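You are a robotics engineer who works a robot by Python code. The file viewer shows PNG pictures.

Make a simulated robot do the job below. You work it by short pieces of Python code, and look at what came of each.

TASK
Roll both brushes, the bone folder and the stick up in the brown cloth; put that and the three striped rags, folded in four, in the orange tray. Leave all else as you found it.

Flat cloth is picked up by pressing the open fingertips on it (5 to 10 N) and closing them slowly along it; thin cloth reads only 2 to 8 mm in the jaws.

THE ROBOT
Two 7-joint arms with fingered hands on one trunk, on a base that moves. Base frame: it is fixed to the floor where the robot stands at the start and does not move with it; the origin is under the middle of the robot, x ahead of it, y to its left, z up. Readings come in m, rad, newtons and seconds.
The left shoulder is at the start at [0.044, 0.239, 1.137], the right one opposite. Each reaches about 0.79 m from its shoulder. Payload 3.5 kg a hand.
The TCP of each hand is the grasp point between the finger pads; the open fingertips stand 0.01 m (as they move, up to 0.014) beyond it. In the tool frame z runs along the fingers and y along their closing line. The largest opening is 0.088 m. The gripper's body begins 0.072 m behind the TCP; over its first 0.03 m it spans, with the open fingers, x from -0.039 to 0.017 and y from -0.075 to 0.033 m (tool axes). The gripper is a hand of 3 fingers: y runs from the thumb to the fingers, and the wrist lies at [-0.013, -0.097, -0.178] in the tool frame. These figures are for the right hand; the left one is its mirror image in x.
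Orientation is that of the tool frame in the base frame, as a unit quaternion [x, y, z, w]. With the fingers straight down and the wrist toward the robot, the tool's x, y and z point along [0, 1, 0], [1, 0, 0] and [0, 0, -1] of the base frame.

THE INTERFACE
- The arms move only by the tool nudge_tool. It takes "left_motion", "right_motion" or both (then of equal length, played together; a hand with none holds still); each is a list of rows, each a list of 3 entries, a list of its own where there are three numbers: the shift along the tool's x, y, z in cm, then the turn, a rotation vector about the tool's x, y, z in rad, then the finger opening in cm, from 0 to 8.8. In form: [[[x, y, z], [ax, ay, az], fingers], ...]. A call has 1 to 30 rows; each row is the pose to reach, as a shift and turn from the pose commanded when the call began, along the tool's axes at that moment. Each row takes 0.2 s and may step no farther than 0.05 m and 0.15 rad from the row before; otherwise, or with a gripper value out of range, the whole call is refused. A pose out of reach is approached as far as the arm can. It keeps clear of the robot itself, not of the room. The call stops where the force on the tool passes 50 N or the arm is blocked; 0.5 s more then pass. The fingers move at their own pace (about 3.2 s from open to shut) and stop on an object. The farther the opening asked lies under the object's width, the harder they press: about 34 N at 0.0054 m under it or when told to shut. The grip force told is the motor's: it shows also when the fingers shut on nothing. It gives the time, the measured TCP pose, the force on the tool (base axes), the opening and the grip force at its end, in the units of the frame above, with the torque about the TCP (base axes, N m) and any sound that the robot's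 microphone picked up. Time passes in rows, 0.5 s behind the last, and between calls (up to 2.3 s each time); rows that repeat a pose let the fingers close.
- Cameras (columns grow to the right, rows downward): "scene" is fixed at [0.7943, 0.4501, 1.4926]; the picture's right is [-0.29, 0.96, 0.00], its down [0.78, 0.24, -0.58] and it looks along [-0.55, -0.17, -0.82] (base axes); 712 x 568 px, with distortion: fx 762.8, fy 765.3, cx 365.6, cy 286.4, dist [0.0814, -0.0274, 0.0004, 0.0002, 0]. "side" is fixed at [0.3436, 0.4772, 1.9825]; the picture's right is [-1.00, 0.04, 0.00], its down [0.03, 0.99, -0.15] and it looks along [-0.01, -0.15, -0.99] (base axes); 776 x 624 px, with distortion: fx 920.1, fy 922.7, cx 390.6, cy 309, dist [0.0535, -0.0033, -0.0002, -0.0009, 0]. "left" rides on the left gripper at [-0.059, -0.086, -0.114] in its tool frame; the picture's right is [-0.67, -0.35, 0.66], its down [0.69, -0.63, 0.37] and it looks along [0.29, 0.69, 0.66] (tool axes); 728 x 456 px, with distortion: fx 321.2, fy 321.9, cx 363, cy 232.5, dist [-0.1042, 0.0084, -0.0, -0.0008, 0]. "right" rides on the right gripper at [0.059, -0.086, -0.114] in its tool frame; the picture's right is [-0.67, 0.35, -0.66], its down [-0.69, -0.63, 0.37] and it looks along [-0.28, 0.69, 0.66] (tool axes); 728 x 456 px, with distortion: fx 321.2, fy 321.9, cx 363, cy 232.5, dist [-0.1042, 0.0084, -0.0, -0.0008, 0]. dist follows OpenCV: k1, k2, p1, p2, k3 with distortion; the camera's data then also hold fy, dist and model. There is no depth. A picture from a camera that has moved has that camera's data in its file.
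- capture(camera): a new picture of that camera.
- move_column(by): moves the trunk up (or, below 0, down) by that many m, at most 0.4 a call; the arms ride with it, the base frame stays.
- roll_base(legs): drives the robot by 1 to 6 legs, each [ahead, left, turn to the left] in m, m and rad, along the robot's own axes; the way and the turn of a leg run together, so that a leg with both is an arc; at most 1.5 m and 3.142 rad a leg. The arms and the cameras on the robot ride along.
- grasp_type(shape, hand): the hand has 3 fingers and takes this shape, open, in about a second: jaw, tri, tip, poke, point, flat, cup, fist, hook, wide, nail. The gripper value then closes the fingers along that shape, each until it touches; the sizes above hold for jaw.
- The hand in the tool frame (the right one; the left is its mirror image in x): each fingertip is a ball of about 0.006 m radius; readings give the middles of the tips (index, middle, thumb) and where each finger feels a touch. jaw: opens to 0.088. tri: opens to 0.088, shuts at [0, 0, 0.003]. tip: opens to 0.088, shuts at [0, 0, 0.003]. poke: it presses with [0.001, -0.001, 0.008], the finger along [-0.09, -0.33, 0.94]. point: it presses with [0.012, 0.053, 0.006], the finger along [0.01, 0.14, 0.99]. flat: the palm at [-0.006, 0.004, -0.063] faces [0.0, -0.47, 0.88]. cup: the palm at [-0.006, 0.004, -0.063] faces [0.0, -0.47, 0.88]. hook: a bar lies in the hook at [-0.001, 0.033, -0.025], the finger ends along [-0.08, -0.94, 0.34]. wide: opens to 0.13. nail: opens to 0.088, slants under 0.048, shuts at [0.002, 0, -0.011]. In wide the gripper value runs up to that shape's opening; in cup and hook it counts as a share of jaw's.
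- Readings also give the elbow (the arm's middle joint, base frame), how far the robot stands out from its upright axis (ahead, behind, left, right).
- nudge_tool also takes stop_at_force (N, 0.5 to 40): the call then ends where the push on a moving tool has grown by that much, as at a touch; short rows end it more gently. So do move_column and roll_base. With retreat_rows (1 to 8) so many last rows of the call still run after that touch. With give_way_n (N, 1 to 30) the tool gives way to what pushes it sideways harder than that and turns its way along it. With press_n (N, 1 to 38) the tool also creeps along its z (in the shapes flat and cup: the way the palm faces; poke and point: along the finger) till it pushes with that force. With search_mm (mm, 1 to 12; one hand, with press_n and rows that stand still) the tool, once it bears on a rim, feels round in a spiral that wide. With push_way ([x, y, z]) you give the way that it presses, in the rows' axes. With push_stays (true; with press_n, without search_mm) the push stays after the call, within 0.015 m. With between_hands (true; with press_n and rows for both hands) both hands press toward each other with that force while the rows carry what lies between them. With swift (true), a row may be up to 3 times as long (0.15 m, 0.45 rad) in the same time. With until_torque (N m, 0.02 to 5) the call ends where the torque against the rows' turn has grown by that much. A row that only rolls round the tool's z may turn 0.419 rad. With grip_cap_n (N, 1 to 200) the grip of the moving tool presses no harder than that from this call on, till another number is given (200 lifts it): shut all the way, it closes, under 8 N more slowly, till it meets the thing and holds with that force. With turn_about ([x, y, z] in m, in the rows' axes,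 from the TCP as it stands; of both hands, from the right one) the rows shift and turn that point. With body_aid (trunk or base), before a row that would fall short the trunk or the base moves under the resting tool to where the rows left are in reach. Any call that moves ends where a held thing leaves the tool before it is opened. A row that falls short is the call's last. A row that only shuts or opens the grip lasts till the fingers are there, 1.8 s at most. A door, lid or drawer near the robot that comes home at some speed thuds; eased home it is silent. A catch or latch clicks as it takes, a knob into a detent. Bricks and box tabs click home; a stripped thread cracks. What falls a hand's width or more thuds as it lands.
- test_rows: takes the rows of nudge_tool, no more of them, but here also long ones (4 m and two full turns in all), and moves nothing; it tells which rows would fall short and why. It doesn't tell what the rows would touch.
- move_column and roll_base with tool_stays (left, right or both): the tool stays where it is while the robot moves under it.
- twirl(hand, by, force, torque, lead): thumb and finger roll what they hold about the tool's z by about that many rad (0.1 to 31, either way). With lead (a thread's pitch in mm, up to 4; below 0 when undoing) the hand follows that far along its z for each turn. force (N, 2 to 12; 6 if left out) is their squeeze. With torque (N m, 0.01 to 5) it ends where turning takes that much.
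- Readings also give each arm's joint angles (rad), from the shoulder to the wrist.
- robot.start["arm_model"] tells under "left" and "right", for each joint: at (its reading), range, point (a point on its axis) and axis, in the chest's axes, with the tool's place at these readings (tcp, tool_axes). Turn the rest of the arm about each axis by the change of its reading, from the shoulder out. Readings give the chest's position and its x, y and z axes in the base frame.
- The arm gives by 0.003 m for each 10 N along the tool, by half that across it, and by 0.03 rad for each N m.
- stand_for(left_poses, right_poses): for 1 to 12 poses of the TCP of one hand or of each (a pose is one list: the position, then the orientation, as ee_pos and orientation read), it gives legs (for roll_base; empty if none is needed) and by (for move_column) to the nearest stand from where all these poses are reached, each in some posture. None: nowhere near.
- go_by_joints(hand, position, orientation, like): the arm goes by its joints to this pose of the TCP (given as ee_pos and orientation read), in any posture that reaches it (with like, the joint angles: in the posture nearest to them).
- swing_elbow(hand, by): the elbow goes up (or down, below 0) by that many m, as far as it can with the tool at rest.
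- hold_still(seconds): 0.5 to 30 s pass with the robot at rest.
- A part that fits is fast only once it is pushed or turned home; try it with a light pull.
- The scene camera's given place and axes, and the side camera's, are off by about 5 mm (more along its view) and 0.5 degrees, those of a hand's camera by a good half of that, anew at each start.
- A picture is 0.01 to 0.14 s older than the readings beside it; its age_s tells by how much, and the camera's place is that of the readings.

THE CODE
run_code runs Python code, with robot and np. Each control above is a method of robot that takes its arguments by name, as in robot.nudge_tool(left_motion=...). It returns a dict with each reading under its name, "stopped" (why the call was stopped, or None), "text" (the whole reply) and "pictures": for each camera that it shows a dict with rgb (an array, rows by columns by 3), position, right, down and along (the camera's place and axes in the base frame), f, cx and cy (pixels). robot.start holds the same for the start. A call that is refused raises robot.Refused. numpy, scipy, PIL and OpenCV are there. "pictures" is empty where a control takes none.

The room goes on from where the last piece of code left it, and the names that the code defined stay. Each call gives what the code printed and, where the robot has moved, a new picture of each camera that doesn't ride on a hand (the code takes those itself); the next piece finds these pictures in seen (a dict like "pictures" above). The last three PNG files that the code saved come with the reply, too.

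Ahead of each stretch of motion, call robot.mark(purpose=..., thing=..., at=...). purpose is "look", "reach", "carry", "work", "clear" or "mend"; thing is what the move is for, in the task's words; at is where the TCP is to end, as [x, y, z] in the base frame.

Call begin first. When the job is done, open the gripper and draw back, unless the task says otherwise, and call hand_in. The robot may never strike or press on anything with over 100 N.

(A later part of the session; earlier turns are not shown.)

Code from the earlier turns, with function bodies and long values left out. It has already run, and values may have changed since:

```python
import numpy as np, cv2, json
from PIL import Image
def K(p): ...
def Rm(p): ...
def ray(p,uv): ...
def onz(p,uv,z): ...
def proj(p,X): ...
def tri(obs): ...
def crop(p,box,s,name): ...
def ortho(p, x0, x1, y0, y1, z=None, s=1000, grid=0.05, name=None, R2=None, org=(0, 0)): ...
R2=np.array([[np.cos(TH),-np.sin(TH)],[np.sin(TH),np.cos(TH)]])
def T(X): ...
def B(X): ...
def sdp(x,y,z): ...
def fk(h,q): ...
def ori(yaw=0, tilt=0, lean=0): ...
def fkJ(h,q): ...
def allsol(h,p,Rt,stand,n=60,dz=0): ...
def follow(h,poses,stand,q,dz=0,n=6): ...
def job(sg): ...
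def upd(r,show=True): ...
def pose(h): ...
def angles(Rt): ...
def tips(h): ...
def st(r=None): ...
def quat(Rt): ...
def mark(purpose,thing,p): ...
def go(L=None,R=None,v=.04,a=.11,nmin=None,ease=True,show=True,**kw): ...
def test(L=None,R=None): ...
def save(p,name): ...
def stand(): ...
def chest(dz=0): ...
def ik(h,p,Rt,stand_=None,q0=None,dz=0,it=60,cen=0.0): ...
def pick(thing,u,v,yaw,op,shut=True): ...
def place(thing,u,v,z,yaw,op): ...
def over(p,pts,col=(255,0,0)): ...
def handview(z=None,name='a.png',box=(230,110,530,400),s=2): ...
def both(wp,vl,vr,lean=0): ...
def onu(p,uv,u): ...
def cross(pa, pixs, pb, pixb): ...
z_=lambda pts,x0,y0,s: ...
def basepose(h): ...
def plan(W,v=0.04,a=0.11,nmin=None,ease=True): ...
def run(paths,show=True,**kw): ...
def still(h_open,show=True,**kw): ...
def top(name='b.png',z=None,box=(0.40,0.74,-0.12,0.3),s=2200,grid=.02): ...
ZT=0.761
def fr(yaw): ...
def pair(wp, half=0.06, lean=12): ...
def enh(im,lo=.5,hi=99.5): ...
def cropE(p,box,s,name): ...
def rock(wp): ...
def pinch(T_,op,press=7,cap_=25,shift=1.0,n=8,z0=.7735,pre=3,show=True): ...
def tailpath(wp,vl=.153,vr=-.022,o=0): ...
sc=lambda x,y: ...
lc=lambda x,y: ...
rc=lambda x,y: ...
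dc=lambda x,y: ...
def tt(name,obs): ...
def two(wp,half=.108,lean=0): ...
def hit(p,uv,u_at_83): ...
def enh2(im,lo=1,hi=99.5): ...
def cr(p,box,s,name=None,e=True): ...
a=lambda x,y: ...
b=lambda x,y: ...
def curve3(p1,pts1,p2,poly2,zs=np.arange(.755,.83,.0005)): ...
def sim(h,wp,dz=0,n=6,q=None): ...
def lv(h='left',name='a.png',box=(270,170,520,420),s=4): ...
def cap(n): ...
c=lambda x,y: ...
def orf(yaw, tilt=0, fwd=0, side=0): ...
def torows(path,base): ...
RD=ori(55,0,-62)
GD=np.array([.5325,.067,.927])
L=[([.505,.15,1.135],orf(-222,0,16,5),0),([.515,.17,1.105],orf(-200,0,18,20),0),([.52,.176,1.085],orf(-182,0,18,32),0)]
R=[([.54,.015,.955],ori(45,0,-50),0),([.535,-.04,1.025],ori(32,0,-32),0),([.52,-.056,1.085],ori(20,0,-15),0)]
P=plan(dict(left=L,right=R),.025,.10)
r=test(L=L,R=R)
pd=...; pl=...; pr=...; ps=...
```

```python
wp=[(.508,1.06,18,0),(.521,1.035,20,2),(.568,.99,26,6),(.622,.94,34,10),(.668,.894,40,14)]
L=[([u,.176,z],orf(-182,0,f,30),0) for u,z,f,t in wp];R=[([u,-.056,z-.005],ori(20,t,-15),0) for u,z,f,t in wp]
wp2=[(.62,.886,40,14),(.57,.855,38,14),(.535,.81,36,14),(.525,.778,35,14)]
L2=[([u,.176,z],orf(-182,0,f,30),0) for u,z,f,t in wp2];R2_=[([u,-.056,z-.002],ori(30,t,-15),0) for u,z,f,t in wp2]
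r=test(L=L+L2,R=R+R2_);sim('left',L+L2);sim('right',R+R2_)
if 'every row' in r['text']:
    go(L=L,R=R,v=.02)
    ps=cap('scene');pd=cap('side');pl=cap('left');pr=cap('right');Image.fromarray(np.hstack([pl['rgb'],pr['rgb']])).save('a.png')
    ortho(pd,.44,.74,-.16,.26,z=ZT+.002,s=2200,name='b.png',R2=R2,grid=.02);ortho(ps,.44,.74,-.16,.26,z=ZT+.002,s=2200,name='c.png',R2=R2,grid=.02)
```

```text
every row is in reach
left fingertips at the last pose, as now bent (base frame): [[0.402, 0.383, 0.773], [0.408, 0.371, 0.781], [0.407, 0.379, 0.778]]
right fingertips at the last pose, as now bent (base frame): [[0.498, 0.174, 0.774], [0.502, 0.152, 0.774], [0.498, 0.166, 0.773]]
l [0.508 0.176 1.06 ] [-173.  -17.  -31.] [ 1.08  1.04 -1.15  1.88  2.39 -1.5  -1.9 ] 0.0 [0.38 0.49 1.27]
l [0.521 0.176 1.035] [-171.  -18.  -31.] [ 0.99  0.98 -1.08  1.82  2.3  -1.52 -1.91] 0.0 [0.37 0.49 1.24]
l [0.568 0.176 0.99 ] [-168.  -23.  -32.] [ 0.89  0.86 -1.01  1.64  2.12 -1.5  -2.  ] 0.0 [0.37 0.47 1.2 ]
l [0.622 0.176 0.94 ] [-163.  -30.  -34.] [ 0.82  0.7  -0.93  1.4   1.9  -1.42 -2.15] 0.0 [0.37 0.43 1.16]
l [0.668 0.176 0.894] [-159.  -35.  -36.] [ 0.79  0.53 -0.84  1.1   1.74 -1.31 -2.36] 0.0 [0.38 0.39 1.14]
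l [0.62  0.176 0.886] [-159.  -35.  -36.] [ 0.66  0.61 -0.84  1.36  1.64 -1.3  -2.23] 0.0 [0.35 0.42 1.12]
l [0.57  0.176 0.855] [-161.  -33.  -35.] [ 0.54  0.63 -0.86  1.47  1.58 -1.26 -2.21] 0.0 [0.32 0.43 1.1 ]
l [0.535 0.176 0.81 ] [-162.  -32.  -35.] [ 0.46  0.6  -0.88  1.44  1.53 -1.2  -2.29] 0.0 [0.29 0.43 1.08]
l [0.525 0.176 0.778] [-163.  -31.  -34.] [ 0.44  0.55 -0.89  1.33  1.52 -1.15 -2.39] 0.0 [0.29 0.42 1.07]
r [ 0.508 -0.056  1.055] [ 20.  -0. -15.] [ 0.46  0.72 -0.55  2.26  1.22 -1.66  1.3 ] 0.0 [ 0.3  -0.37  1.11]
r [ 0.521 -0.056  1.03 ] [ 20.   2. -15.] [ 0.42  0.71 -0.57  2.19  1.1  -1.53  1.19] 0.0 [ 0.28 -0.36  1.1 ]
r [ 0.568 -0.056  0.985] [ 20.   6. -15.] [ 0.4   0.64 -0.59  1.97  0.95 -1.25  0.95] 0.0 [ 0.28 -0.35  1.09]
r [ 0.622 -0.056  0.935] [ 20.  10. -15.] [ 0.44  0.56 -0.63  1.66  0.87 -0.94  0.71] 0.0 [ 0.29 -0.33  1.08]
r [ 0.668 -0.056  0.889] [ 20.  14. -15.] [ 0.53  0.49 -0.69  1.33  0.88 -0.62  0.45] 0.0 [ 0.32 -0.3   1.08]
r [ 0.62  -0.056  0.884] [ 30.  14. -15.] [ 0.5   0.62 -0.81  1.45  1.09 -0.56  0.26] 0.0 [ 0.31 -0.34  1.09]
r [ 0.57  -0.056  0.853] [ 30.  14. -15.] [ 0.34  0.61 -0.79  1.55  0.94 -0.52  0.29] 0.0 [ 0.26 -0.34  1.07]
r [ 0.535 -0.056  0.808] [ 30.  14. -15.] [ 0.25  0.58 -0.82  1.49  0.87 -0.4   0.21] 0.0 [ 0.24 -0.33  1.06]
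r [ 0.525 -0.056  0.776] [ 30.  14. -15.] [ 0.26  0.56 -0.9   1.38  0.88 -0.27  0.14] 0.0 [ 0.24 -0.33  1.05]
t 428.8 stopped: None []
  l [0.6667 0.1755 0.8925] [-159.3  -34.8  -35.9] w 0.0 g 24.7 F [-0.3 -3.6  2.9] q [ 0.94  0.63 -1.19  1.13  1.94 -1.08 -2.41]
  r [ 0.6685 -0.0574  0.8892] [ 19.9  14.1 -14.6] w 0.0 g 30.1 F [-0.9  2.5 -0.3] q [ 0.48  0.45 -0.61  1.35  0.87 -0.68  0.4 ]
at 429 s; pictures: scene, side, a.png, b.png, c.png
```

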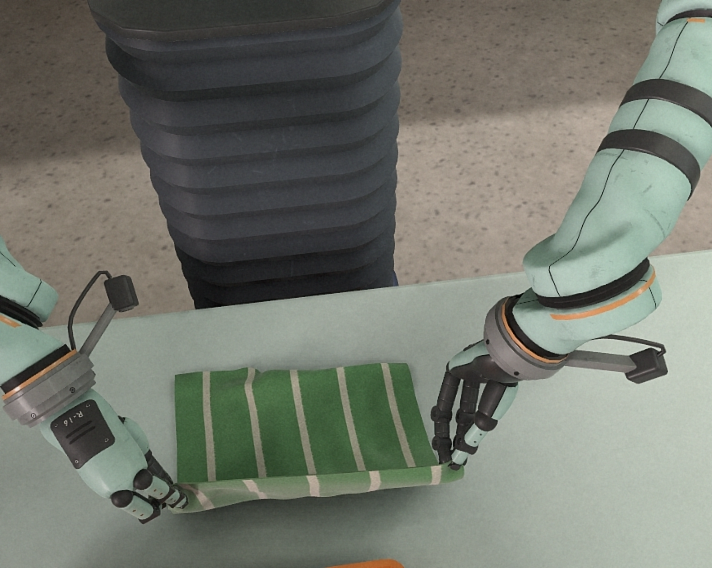

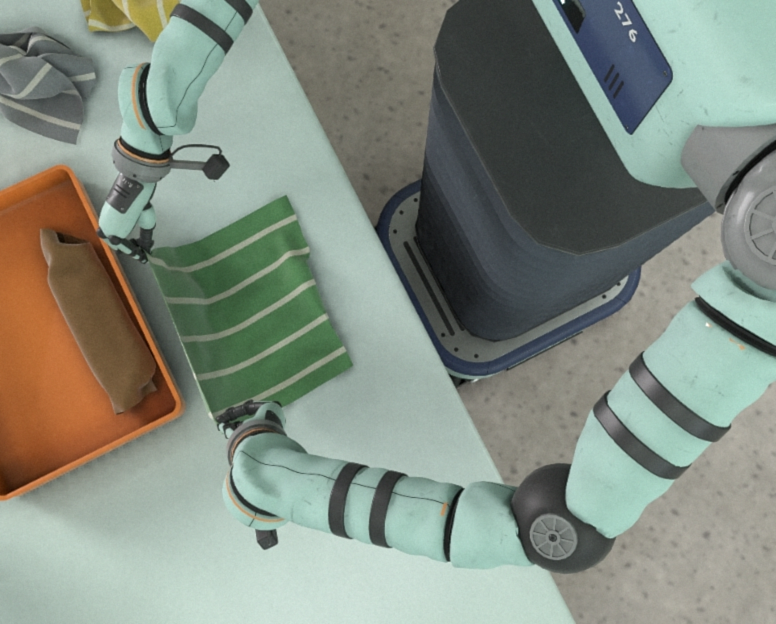

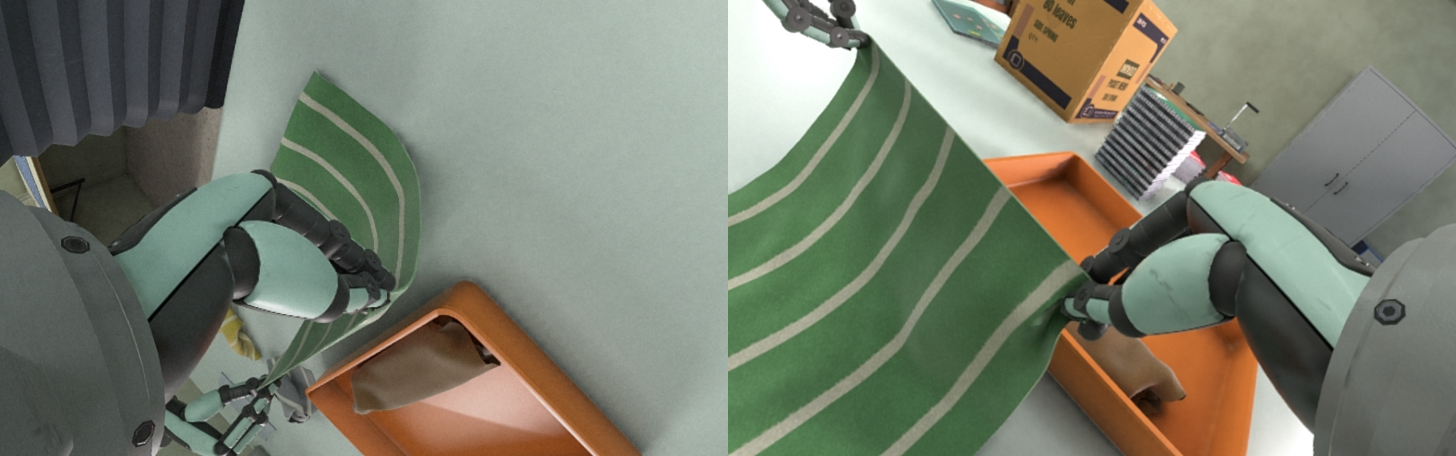

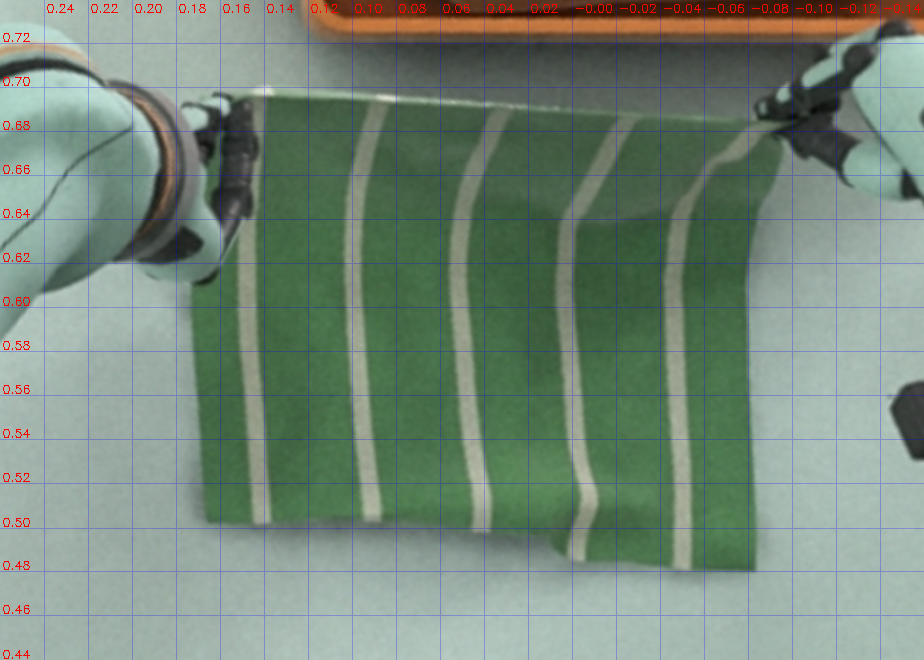

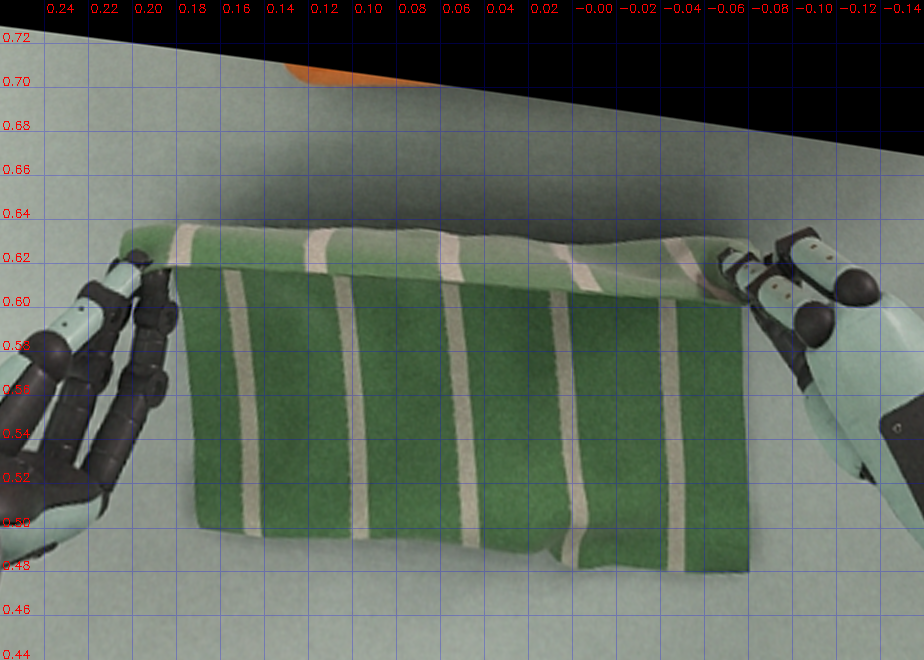

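```python
cr(pl,(250,50,370,190),7,'a.png');cr(pd,(270,180,370,385),5,'b.png')
```

```text
at 429 s; pictures: a.png, b.png
```

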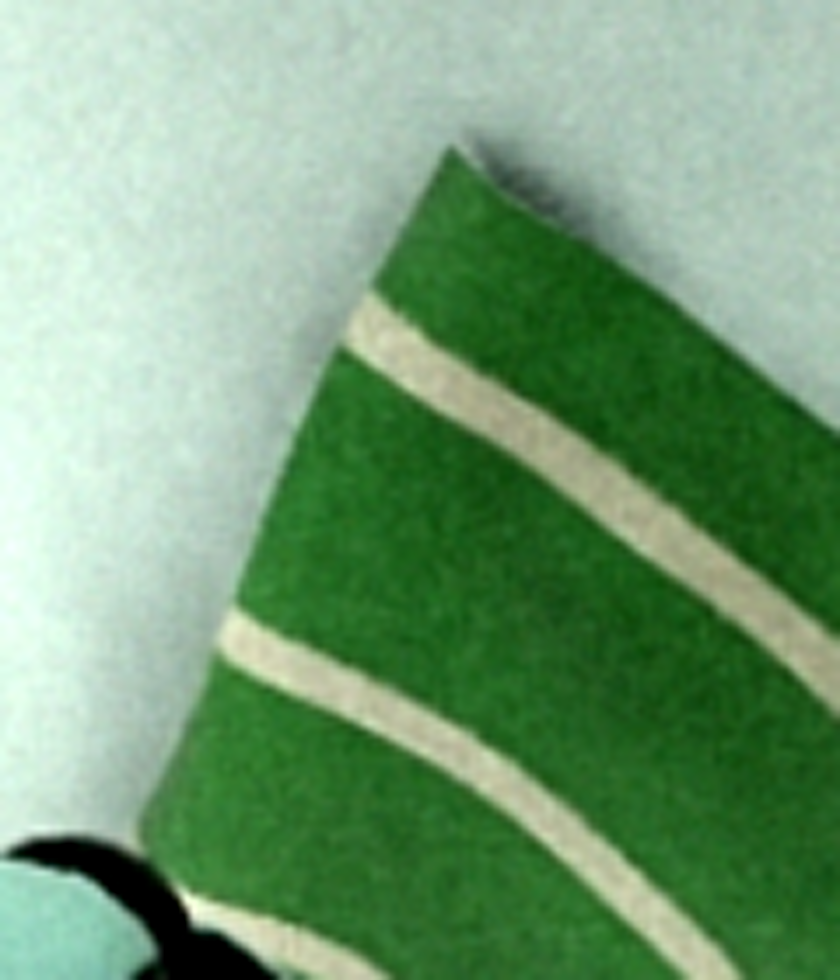

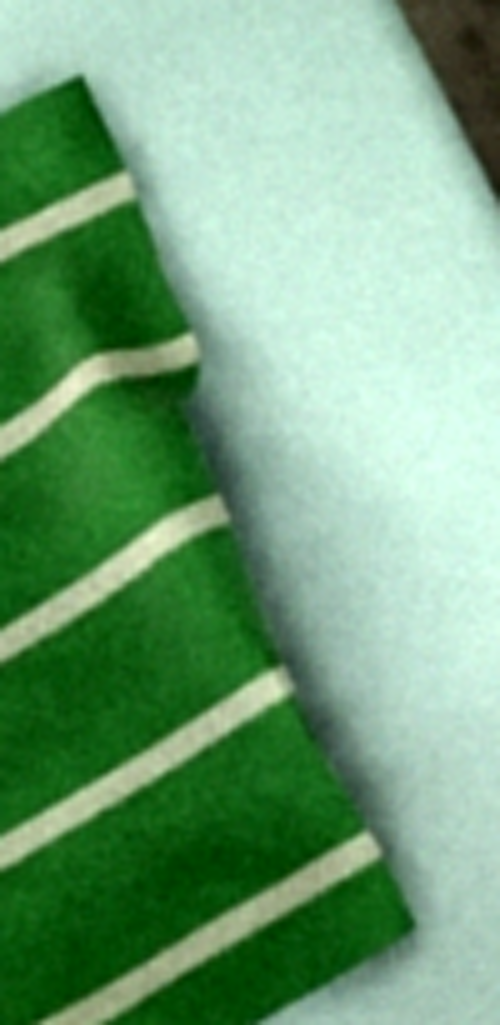

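```python
def LR(wp,dz=.005,vl=.176,vr=-.056,yr=20):
    return dict(L=[([u,vl,z],orf(-182,0,f,30),0) for u,z,f,t in wp],R=[([u,vr,z-dz],ori(yr,t,-15),0) for u,z,f,t in wp])
mark('mend','green striped rag',(.668,.176,.894))
W=LR([(.60,.96,30,8),(.53,1.025,22,2),(.495,1.062,18,0)])
r=test(**W)
if 'every row' in r['text']:
    go(**W,v=.025)
    ps=cap('scene');pl=cap('left');pr=cap('right');Image.fromarray(np.hstack([pl['rgb'],pr['rgb']])).save('a.png');cr(ps,(130,250,450,420),3.5,'b.png')
```

```text
every row is in reach
left fingertips at the last pose, as now bent (base frame): [[0.376, 0.371, 1.057], [0.382, 0.359, 1.065], [0.38, 0.367, 1.062]]
right fingertips at the last pose, as now bent (base frame): [[0.471, 0.162, 1.055], [0.471, 0.141, 1.058], [0.47, 0.155, 1.055]]
t 432.0 stopped: None []
  l [0.4963 0.1756 1.0625] [-172.5  -16.2  -30.7] w 0.0 g 25.1 F [ 0.5 -0.6  1.5] q [ 1.14  1.08 -1.23  1.94  2.39 -1.42 -1.91]
  r [ 0.4946 -0.0574  1.0571] [ 20.4  -0.1 -15.1] w 0.0 g 30.2 F [-1.4 -0.4  1. ] q [ 0.41  0.71 -0.51  2.32  1.24 -1.72  1.31]
at 434 s; pictures: scene, side, a.png, b.png
```

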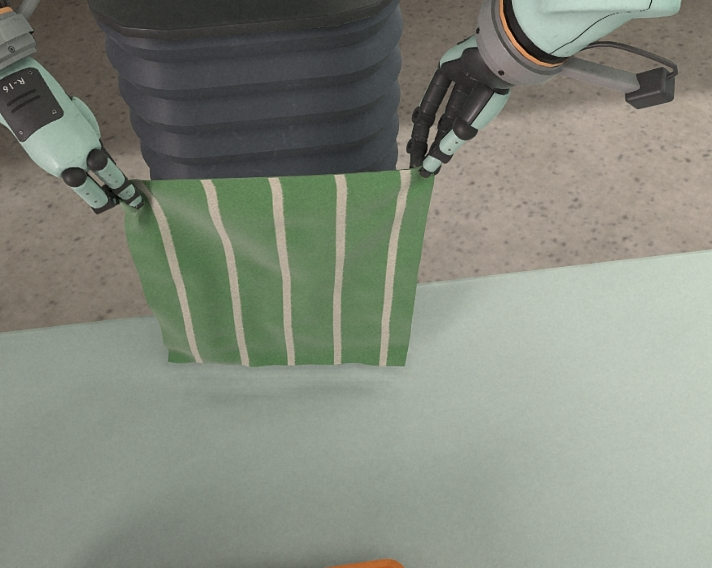

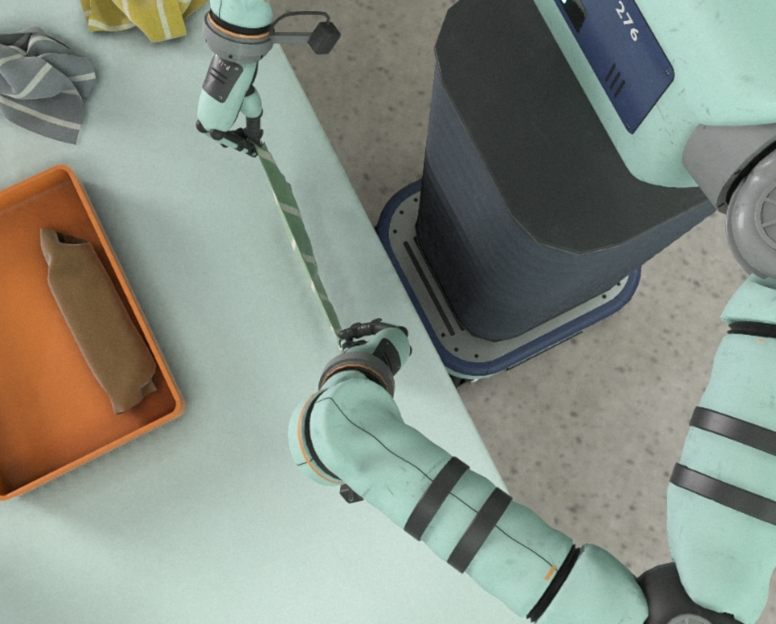

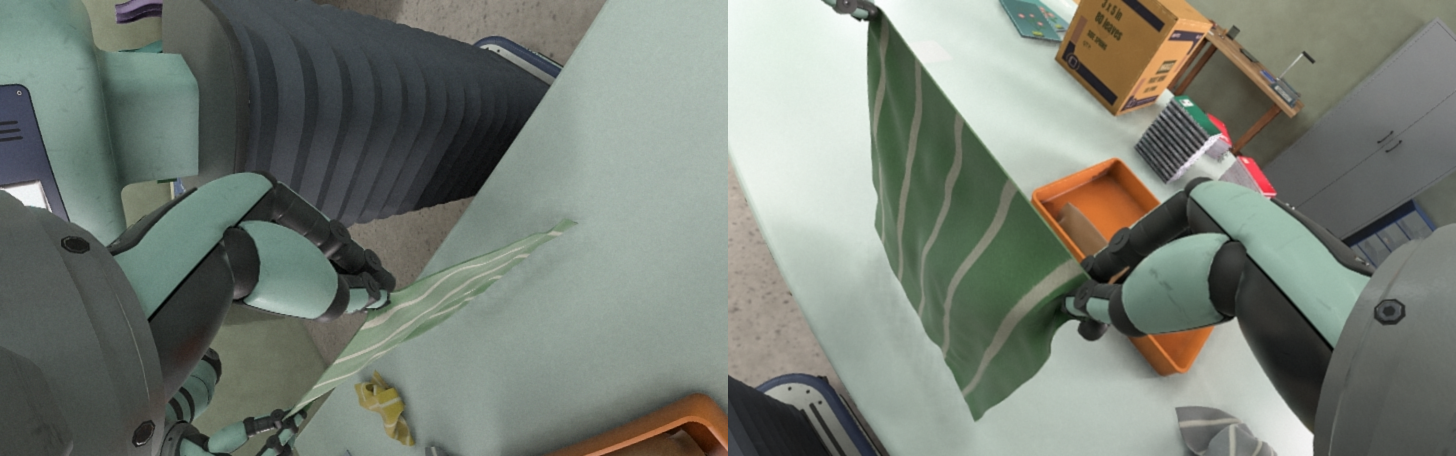

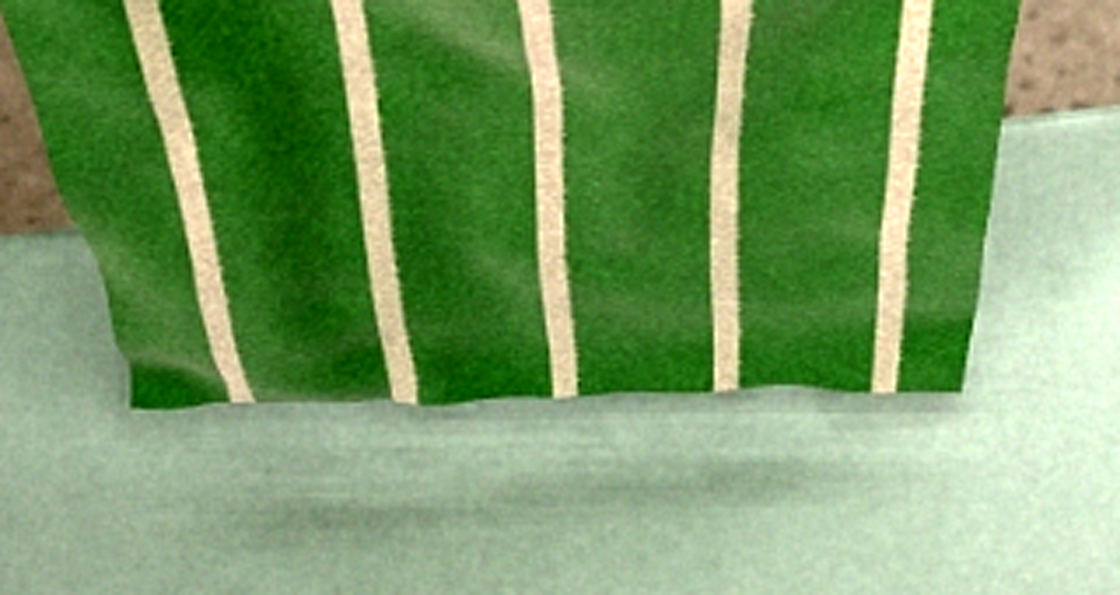

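```python
cr(pl,(480,190,600,290),8,'a.png');cr(pr,(130,190,280,440),4,'b.png');pd=cap('side');cr(pd,(240,130,370,360),4,'c.png')
tt('B',[(ps,(404.7,365.5)),(pl,(577,223))]);tt('C',[(ps,(167.3,366.3)),(pr,(248,421))])
```

```text
B [0.5127 0.1634 0.7828] [array([-1.1, -1. ]), array([ 1.7, -0.1])]
C [ 0.4779 -0.0841  0.7789] [array([ 0.8, -0.2]), array([0.6, 0.5])]
at 434 s; pictures: a.png, b.png, c.png
```

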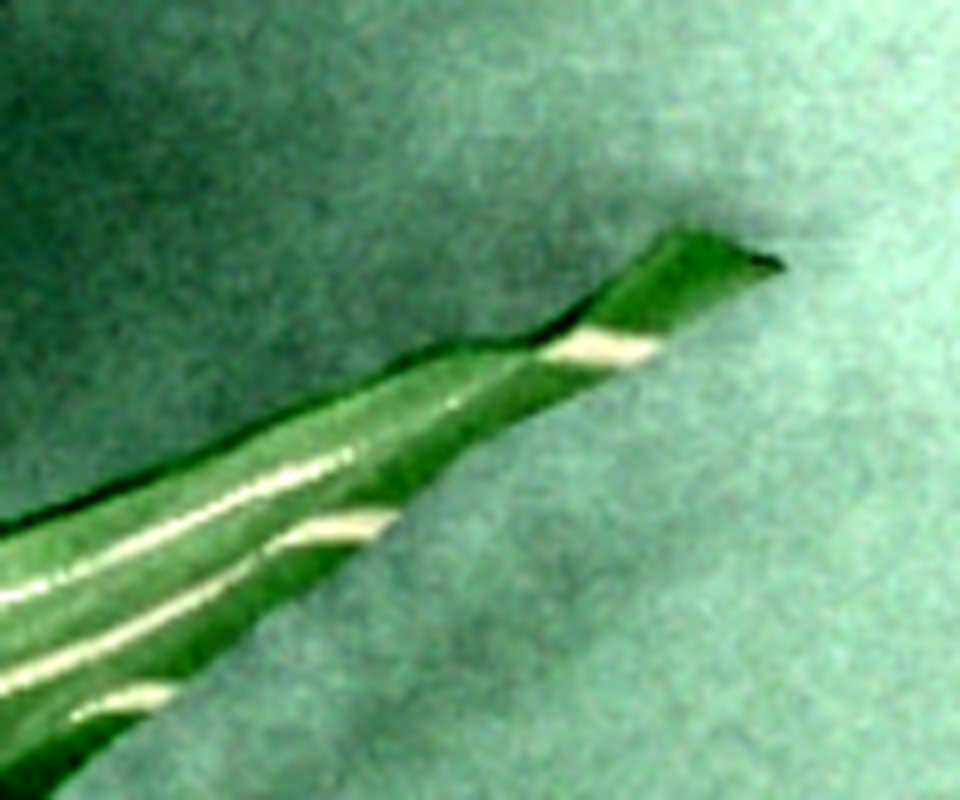

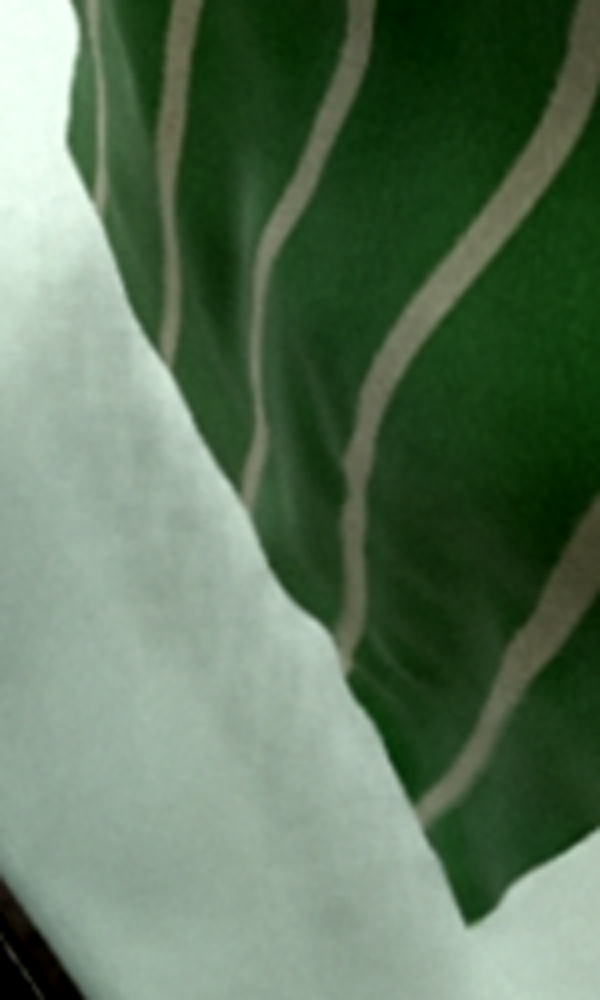

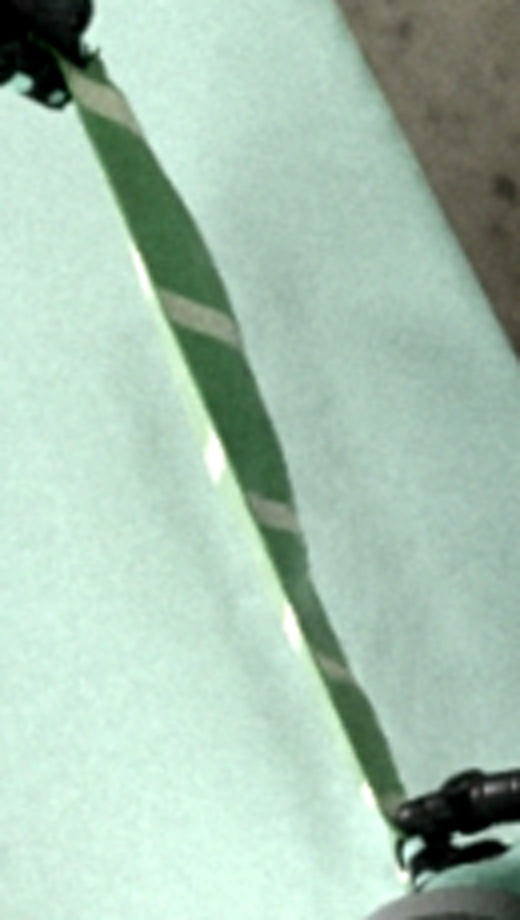

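```python
wp=[(.565,1.066,-182,24,4,20),(.632,1.061,-182,30,8,18),(.612,1.041,-180,28,5,18),(.565,.997,-172,23,-2,17),(.515,.947,-162,18,-10,16),(.468,.897,-152,15,-18,15)]
L=[([u,.176,z],orf(y,0,f,29),0) for u,z,y,f,t,yr in wp];R=[([u,-.056,z-.004],ori(yr,t,-15),0) for u,z,y,f,t,yr in wp]
wp2=[(.515,.888,-145,16,-18,10),(.565,.857,-137,18,-18,5),(.598,.81,-130,20,-18,0),(.608,.778,-125,20,-18,0)]
L2=[([u,.176,z],orf(y,0,f,26),0) for u,z,y,f,t,yr in wp2];R2_=[([u,-.056,z-.002],ori(yr,t,-15),0) for u,z,y,f,t,yr in wp2]
r=test(L=L+L2,R=R+R2_);sim('left',L+L2);sim('right',R+R2_)
if 'every row' in r['text']:
    go(L=L,R=R,v=.025)
    ps=cap('scene');pd=cap('side');pl=cap('left');pr=cap('right');Image.fromarray(np.hstack([pl['rgb'],pr['rgb']])).save('a.png')
    ortho(pd,.42,.70,-.16,.26,z=ZT+.002,s=2200,name='b.png',R2=R2,grid=.02);ortho(ps,.42,.70,-.16,.26,z=ZT+.002,s=2200,name='c.png',R2=R2,grid=.02)
```

```text
left hand would fall short: row 10 (row 10: the arm is stretched; short by 0.015 m and 0.035 rad; the last pose is in reach with the trunk moved by -0.1 m; with body_aid the robot looks for a place from which the rows are in reach)
left fingertips at the last pose, as now bent (base frame): [[0.476, 0.414, 0.773], [0.489, 0.413, 0.781], [0.482, 0.416, 0.777]]
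right fingertips at the last pose, as now bent (base frame): [[0.576, 0.211, 0.773], [0.57, 0.191, 0.781], [0.572, 0.205, 0.775]]
l [0.565 0.176 1.066] [-170.  -22.  -31.] [ 1.12  0.97 -1.12  1.71  2.34 -1.52 -1.93] 0.0 [0.39 0.47 1.27]
l [0.632 0.176 1.061] [-166.  -27.  -32.] [ 1.1   0.83 -1.02  1.47  2.24 -1.59 -1.99] 0.0 [0.41 0.44 1.25]
l [0.612 0.176 1.041] [-166.  -24.  -32.] [ 1.    0.82 -0.95  1.52  2.21 -1.62 -1.94] 0.0 [0.4  0.45 1.23]
l [0.565 0.176 0.997] [-161.  -16.  -33.] [ 0.83  0.82 -0.9   1.59  2.21 -1.59 -1.89] 0.0 [0.37 0.46 1.19]
l [0.515 0.176 0.947] [-155.   -6.  -33.] [ 0.65  0.8  -0.85  1.62  2.19 -1.54 -1.85] 0.0 [0.33 0.47 1.15]
l [0.468 0.176 0.897] [-149.    2.  -32.] [ 0.45  0.76 -0.8   1.63  2.14 -1.48 -1.84] 0.0 [0.29 0.47 1.11]
l [0.515 0.176 0.888] [-142.    3.  -30.] [ 0.51  0.66 -0.74  1.43  2.13 -1.52 -1.8 ] 0.0 [0.31 0.44 1.1 ]
l [0.565 0.176 0.857] [-134.    5.  -31.] [ 0.55  0.49 -0.61  1.09  2.1  -1.55 -1.9 ] 0.0 [0.32 0.4  1.09]
l [0.598 0.176 0.81 ] [-128.    8.  -31.] [ 0.66  0.29 -0.43  0.59  2.03 -1.55 -2.15] 0.0 [0.35 0.34 1.09]
l [0.608 0.176 0.778] [-123.   11.  -31.] [ 0.83  0.16 -0.13  0.08  1.85 -1.51 -2.42] 0.0154 [0.36 0.31 1.1 ]
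r [ 0.565 -0.056  1.062] [ 20.   4. -15.] [ 0.52  0.66 -0.5   2.08  1.18 -1.55  1.13] 0.0 [ 0.31 -0.35  1.11]
r [ 0.632 -0.056  1.057] [ 18.   8. -15.] [ 0.6   0.6  -0.5   1.85  1.1  -1.38  0.97] 0.0 [ 0.34 -0.33  1.12]
r [ 0.612 -0.056  1.037] [ 18.   5. -15.] [ 0.57  0.62 -0.54  1.88  1.1  -1.4   1.01] 0.0 [ 0.33 -0.34  1.11]
r [ 0.565 -0.056  0.993] [ 17.  -2. -15.] [ 0.48  0.63 -0.6   1.95  1.09 -1.47  1.11] 0.0 [ 0.3  -0.34  1.1 ]
r [ 0.515 -0.056  0.943] [ 16. -10. -15.] [ 0.4   0.63 -0.69  1.97  1.08 -1.51  1.2 ] 0.0 [ 0.28 -0.34  1.08]
r [ 0.468 -0.056  0.893] [ 15. -18. -15.] [ 0.33  0.62 -0.77  1.94  1.06 -1.53  1.25] 0.0 [ 0.26 -0.34  1.07]
r [ 0.515 -0.056  0.886] [ 10. -18. -15.] [ 0.42  0.57 -0.75  1.77  1.06 -1.48  1.25] 0.0 [ 0.29 -0.33  1.08]
r [ 0.565 -0.056  0.855] [  5. -18. -15.] [ 0.5   0.48 -0.75  1.5   1.01 -1.34  1.18] 0.0 [ 0.31 -0.3   1.08]
r [ 0.598 -0.056  0.808] [  0. -18. -15.] [ 0.56  0.38 -0.77  1.19  0.93 -1.14  1.09] 0.0 [ 0.33 -0.27  1.08]
r [ 0.608 -0.056  0.776] [  0. -18. -15.] [ 0.6   0.31 -0.79  0.97  0.92 -0.99  0.97] 0.0 [ 0.34 -0.24  1.08]
at 434 s; pictures: scene, side
```

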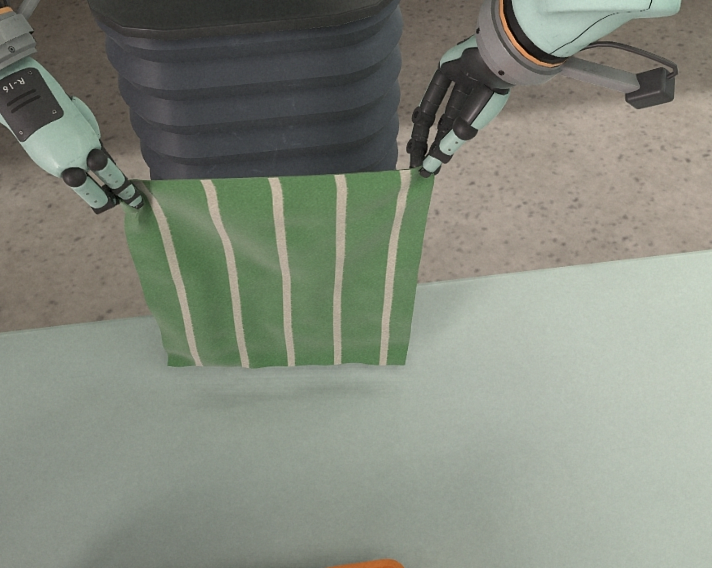

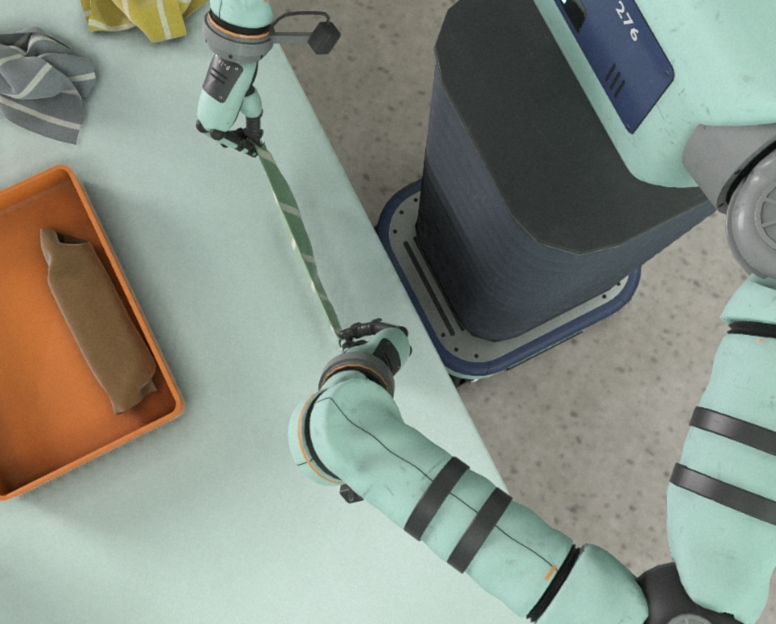

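```python
go(L=L,R=R,v=.025)
ps=cap('scene');pd=cap('side');pl=cap('left');pr=cap('right');Image.fromarray(np.hstack([pl['rgb'],pr['rgb']])).save('a.png')
ortho(pd,.42,.70,-.16,.26,z=ZT+.002,s=2200,name='b.png',R2=R2,grid=.02);ortho(ps,.42,.70,-.16,.26,z=ZT+.002,s=2200,name='c.png',R2=R2,grid=.02)
```

```text
t 438.1 stopped: None []
  l [0.4683 0.1754 0.8973] [-148.5    1.6  -32.4] w 0.0 g 24.8 F [ 1.1 -2.7  2.3] q [ 0.72  0.92 -1.24  1.65  2.31 -1.1  -2.06]
  r [ 0.4683 -0.0546  0.8934] [ 14.9 -18.1 -14.9] w 0.0 g 29.7 F [-0.5  1.9  2.2] q [ 0.27  0.55 -0.68  1.94  1.06 -1.6   1.2 ]
at 439 s; pictures: scene, side, a.png, b.png, c.png
```

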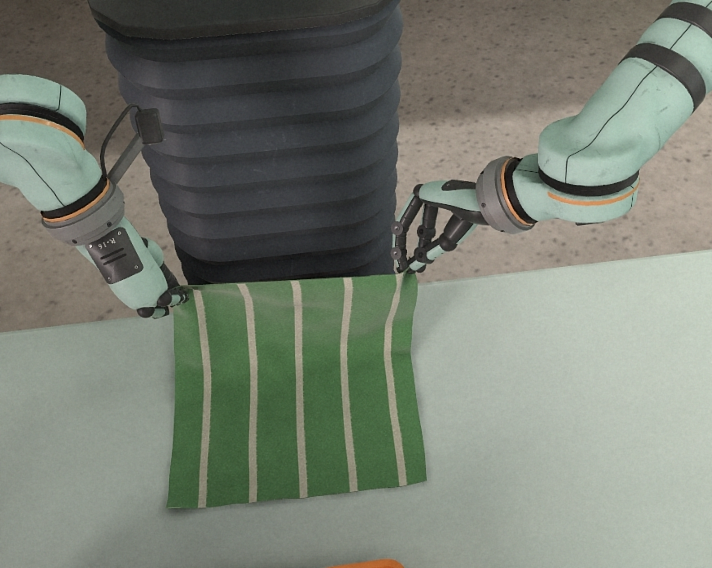

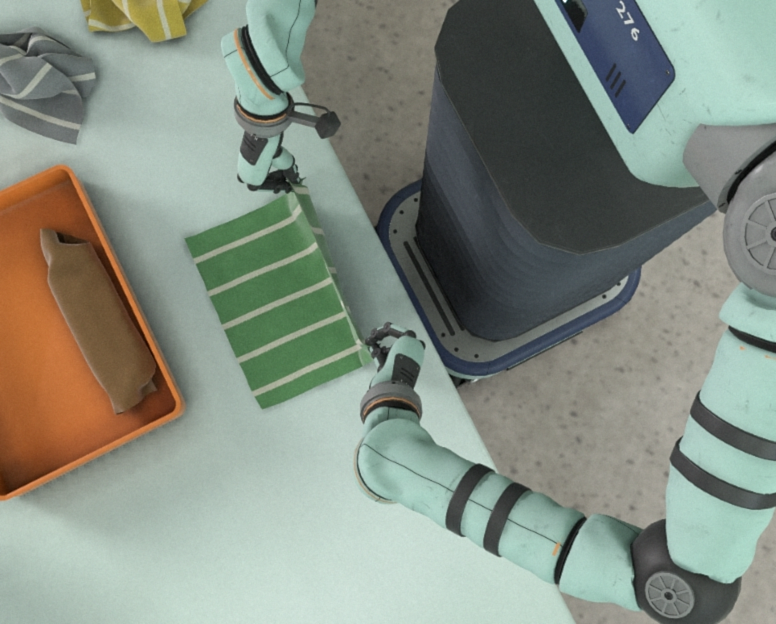

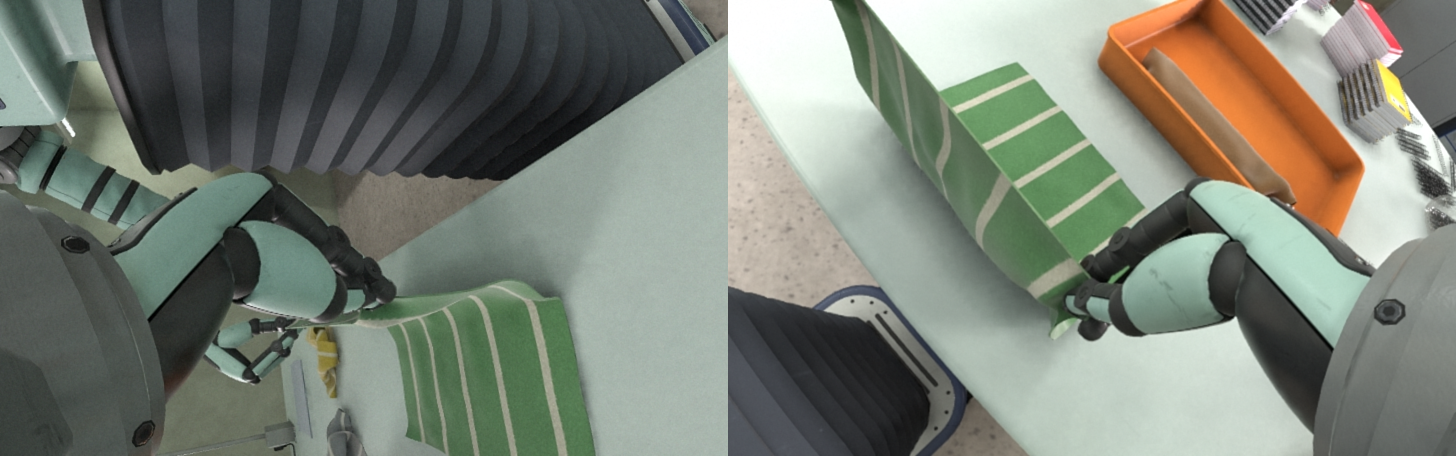

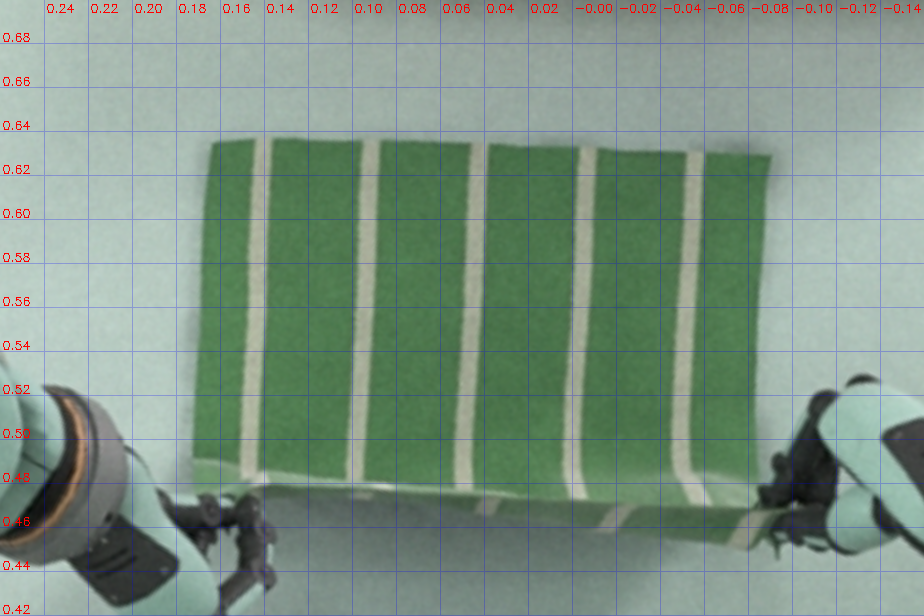

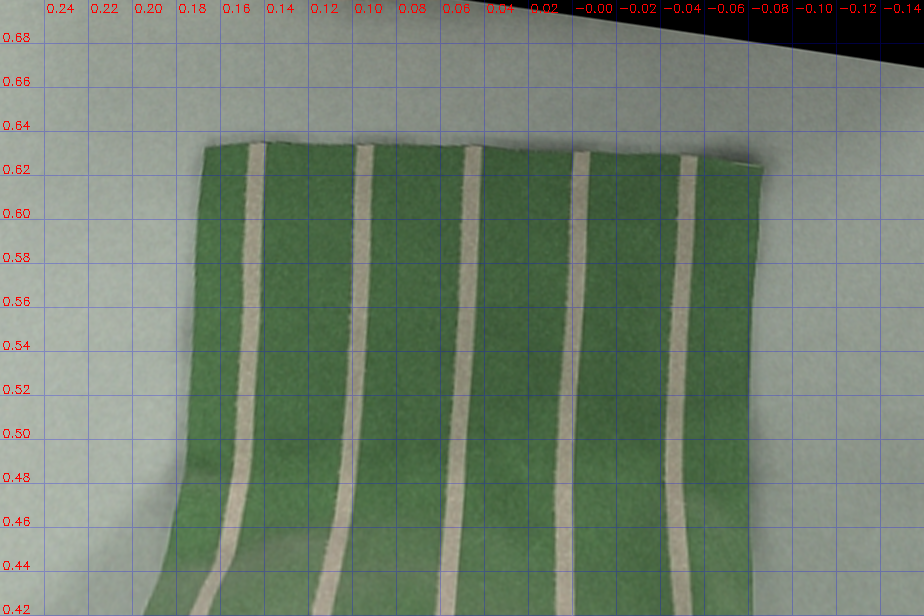

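```python
mark('work','green striped rag',(.617,.159,.778))
r=upd(robot.move_column(by=-.10,tool_stays='both'))
wp2=[(.52,.886,.171,-.062,-145,14,-18,10),(.57,.855,.165,-.069,-138,15,-19,4),(.603,.81,.161,-.074,-132,15,-20,0),(.617,.779,.159,-.077,-128,15,-20,-3)]
L2=[([u,vl,z],orf(y,0,f,26),0) for u,z,vl,vr,y,f,t,yr in wp2];R2_=[([u-.009*k,vr,z-.001],ori(yr,t,-15),0) for k,(u,z,vl,vr,y,f,t,yr) in zip((.3,.6,.9,1),wp2)]
r=test(L=L2,R=R2_);sim('left',L2);sim('right',R2_)
if 'every row' in r['text']:
    go(L=L2,R=R2_,v=.02)
    ps=cap('scene');pd=cap('side');pl=cap('left');pr=cap('right');Image.fromarray(np.hstack([pl['rgb'],pr['rgb']])).save('a.png')
    ortho(pd,.42,.70,-.16,.26,z=ZT+.004,s=2200,name='b.png',R2=R2,grid=.02);cr(ps,(120,330,480,540),3.5,'c.png')
```

```text
t 441.1 stopped: None []
  l [0.4686 0.176  0.8981] [-148.5    1.4  -32.4] w 0.0 g 25.0 F [ 0.5 -1.1  1.4] q [ 0.9   1.15 -1.19  2.    2.35 -1.08 -1.84]
  r [ 0.469  -0.0551  0.8943] [ 14.9 -18.  -14.9] w 0.0 g 30.0 F [-0.7 -1.2  1.5] q [ 0.44  0.65 -0.6   2.25  1.38 -1.98  1.57]
every row is in reach
left fingertips at the last pose, as now bent (base frame): [[0.491, 0.407, 0.774], [0.505, 0.398, 0.78], [0.498, 0.402, 0.778]]
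right fingertips at the last pose, as now bent (base frame): [[0.585, 0.191, 0.773], [0.578, 0.172, 0.782], [0.582, 0.185, 0.776]]
l [0.52  0.171 0.886] [-143.    4.  -29.] [ 0.87  1.   -1.08  1.75  2.4  -1.24 -1.73] 0.0 [0.37 0.5  1.11]
l [0.57  0.165 0.855] [-136.    7.  -29.] [ 0.8   0.82 -0.93  1.47  2.37 -1.35 -1.71] 0.0 [0.37 0.46 1.06]
l [0.603 0.161 0.81 ] [-131.   10.  -28.] [ 0.75  0.61 -0.77  1.17  2.3  -1.46 -1.75] 0.0 [0.38 0.42 1.02]
l [0.617 0.159 0.779] [-127.   12.  -28.] [ 0.72  0.47 -0.62  0.96  2.21 -1.55 -1.79] 0.0 [0.37 0.38 1.  ]
r [ 0.517 -0.062  0.885] [ 10. -18. -15.] [ 0.53  0.66 -0.62  2.07  1.34 -1.85  1.52] 0.0 [ 0.32 -0.35  1.  ]
r [ 0.565 -0.069  0.854] [  4. -19. -15.] [ 0.59  0.63 -0.64  1.85  1.26 -1.71  1.46] 0.0 [ 0.34 -0.33  1.  ]
r [ 0.595 -0.074  0.809] [  0. -20. -15.] [ 0.6   0.57 -0.67  1.63  1.16 -1.55  1.36] 0.0 [ 0.34 -0.32  0.99]
r [ 0.608 -0.077  0.778] [ -3. -20. -15.] [ 0.61  0.53 -0.69  1.51  1.08 -1.44  1.32] 0.0 [ 0.34 -0.31  0.99]
t 444.3 stopped: None []
  l [0.617  0.1569 0.7778] [-127.9   11.9  -27.6] w 0.0 g 25.1 F [ 0.4 -3.3  3.4] q [ 0.86  0.6  -1.03  0.99  2.52 -1.31 -1.95]
  r [ 0.6074 -0.0762  0.7767] [ -2.8 -20.4 -15.3] w 0.0 g 29.8 F [-0.1  2.7  1. ] q [ 0.54  0.46 -0.57  1.52  1.05 -1.52  1.27]
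at 444 s; pictures: scene, side, a.png, b.png, c.png
```

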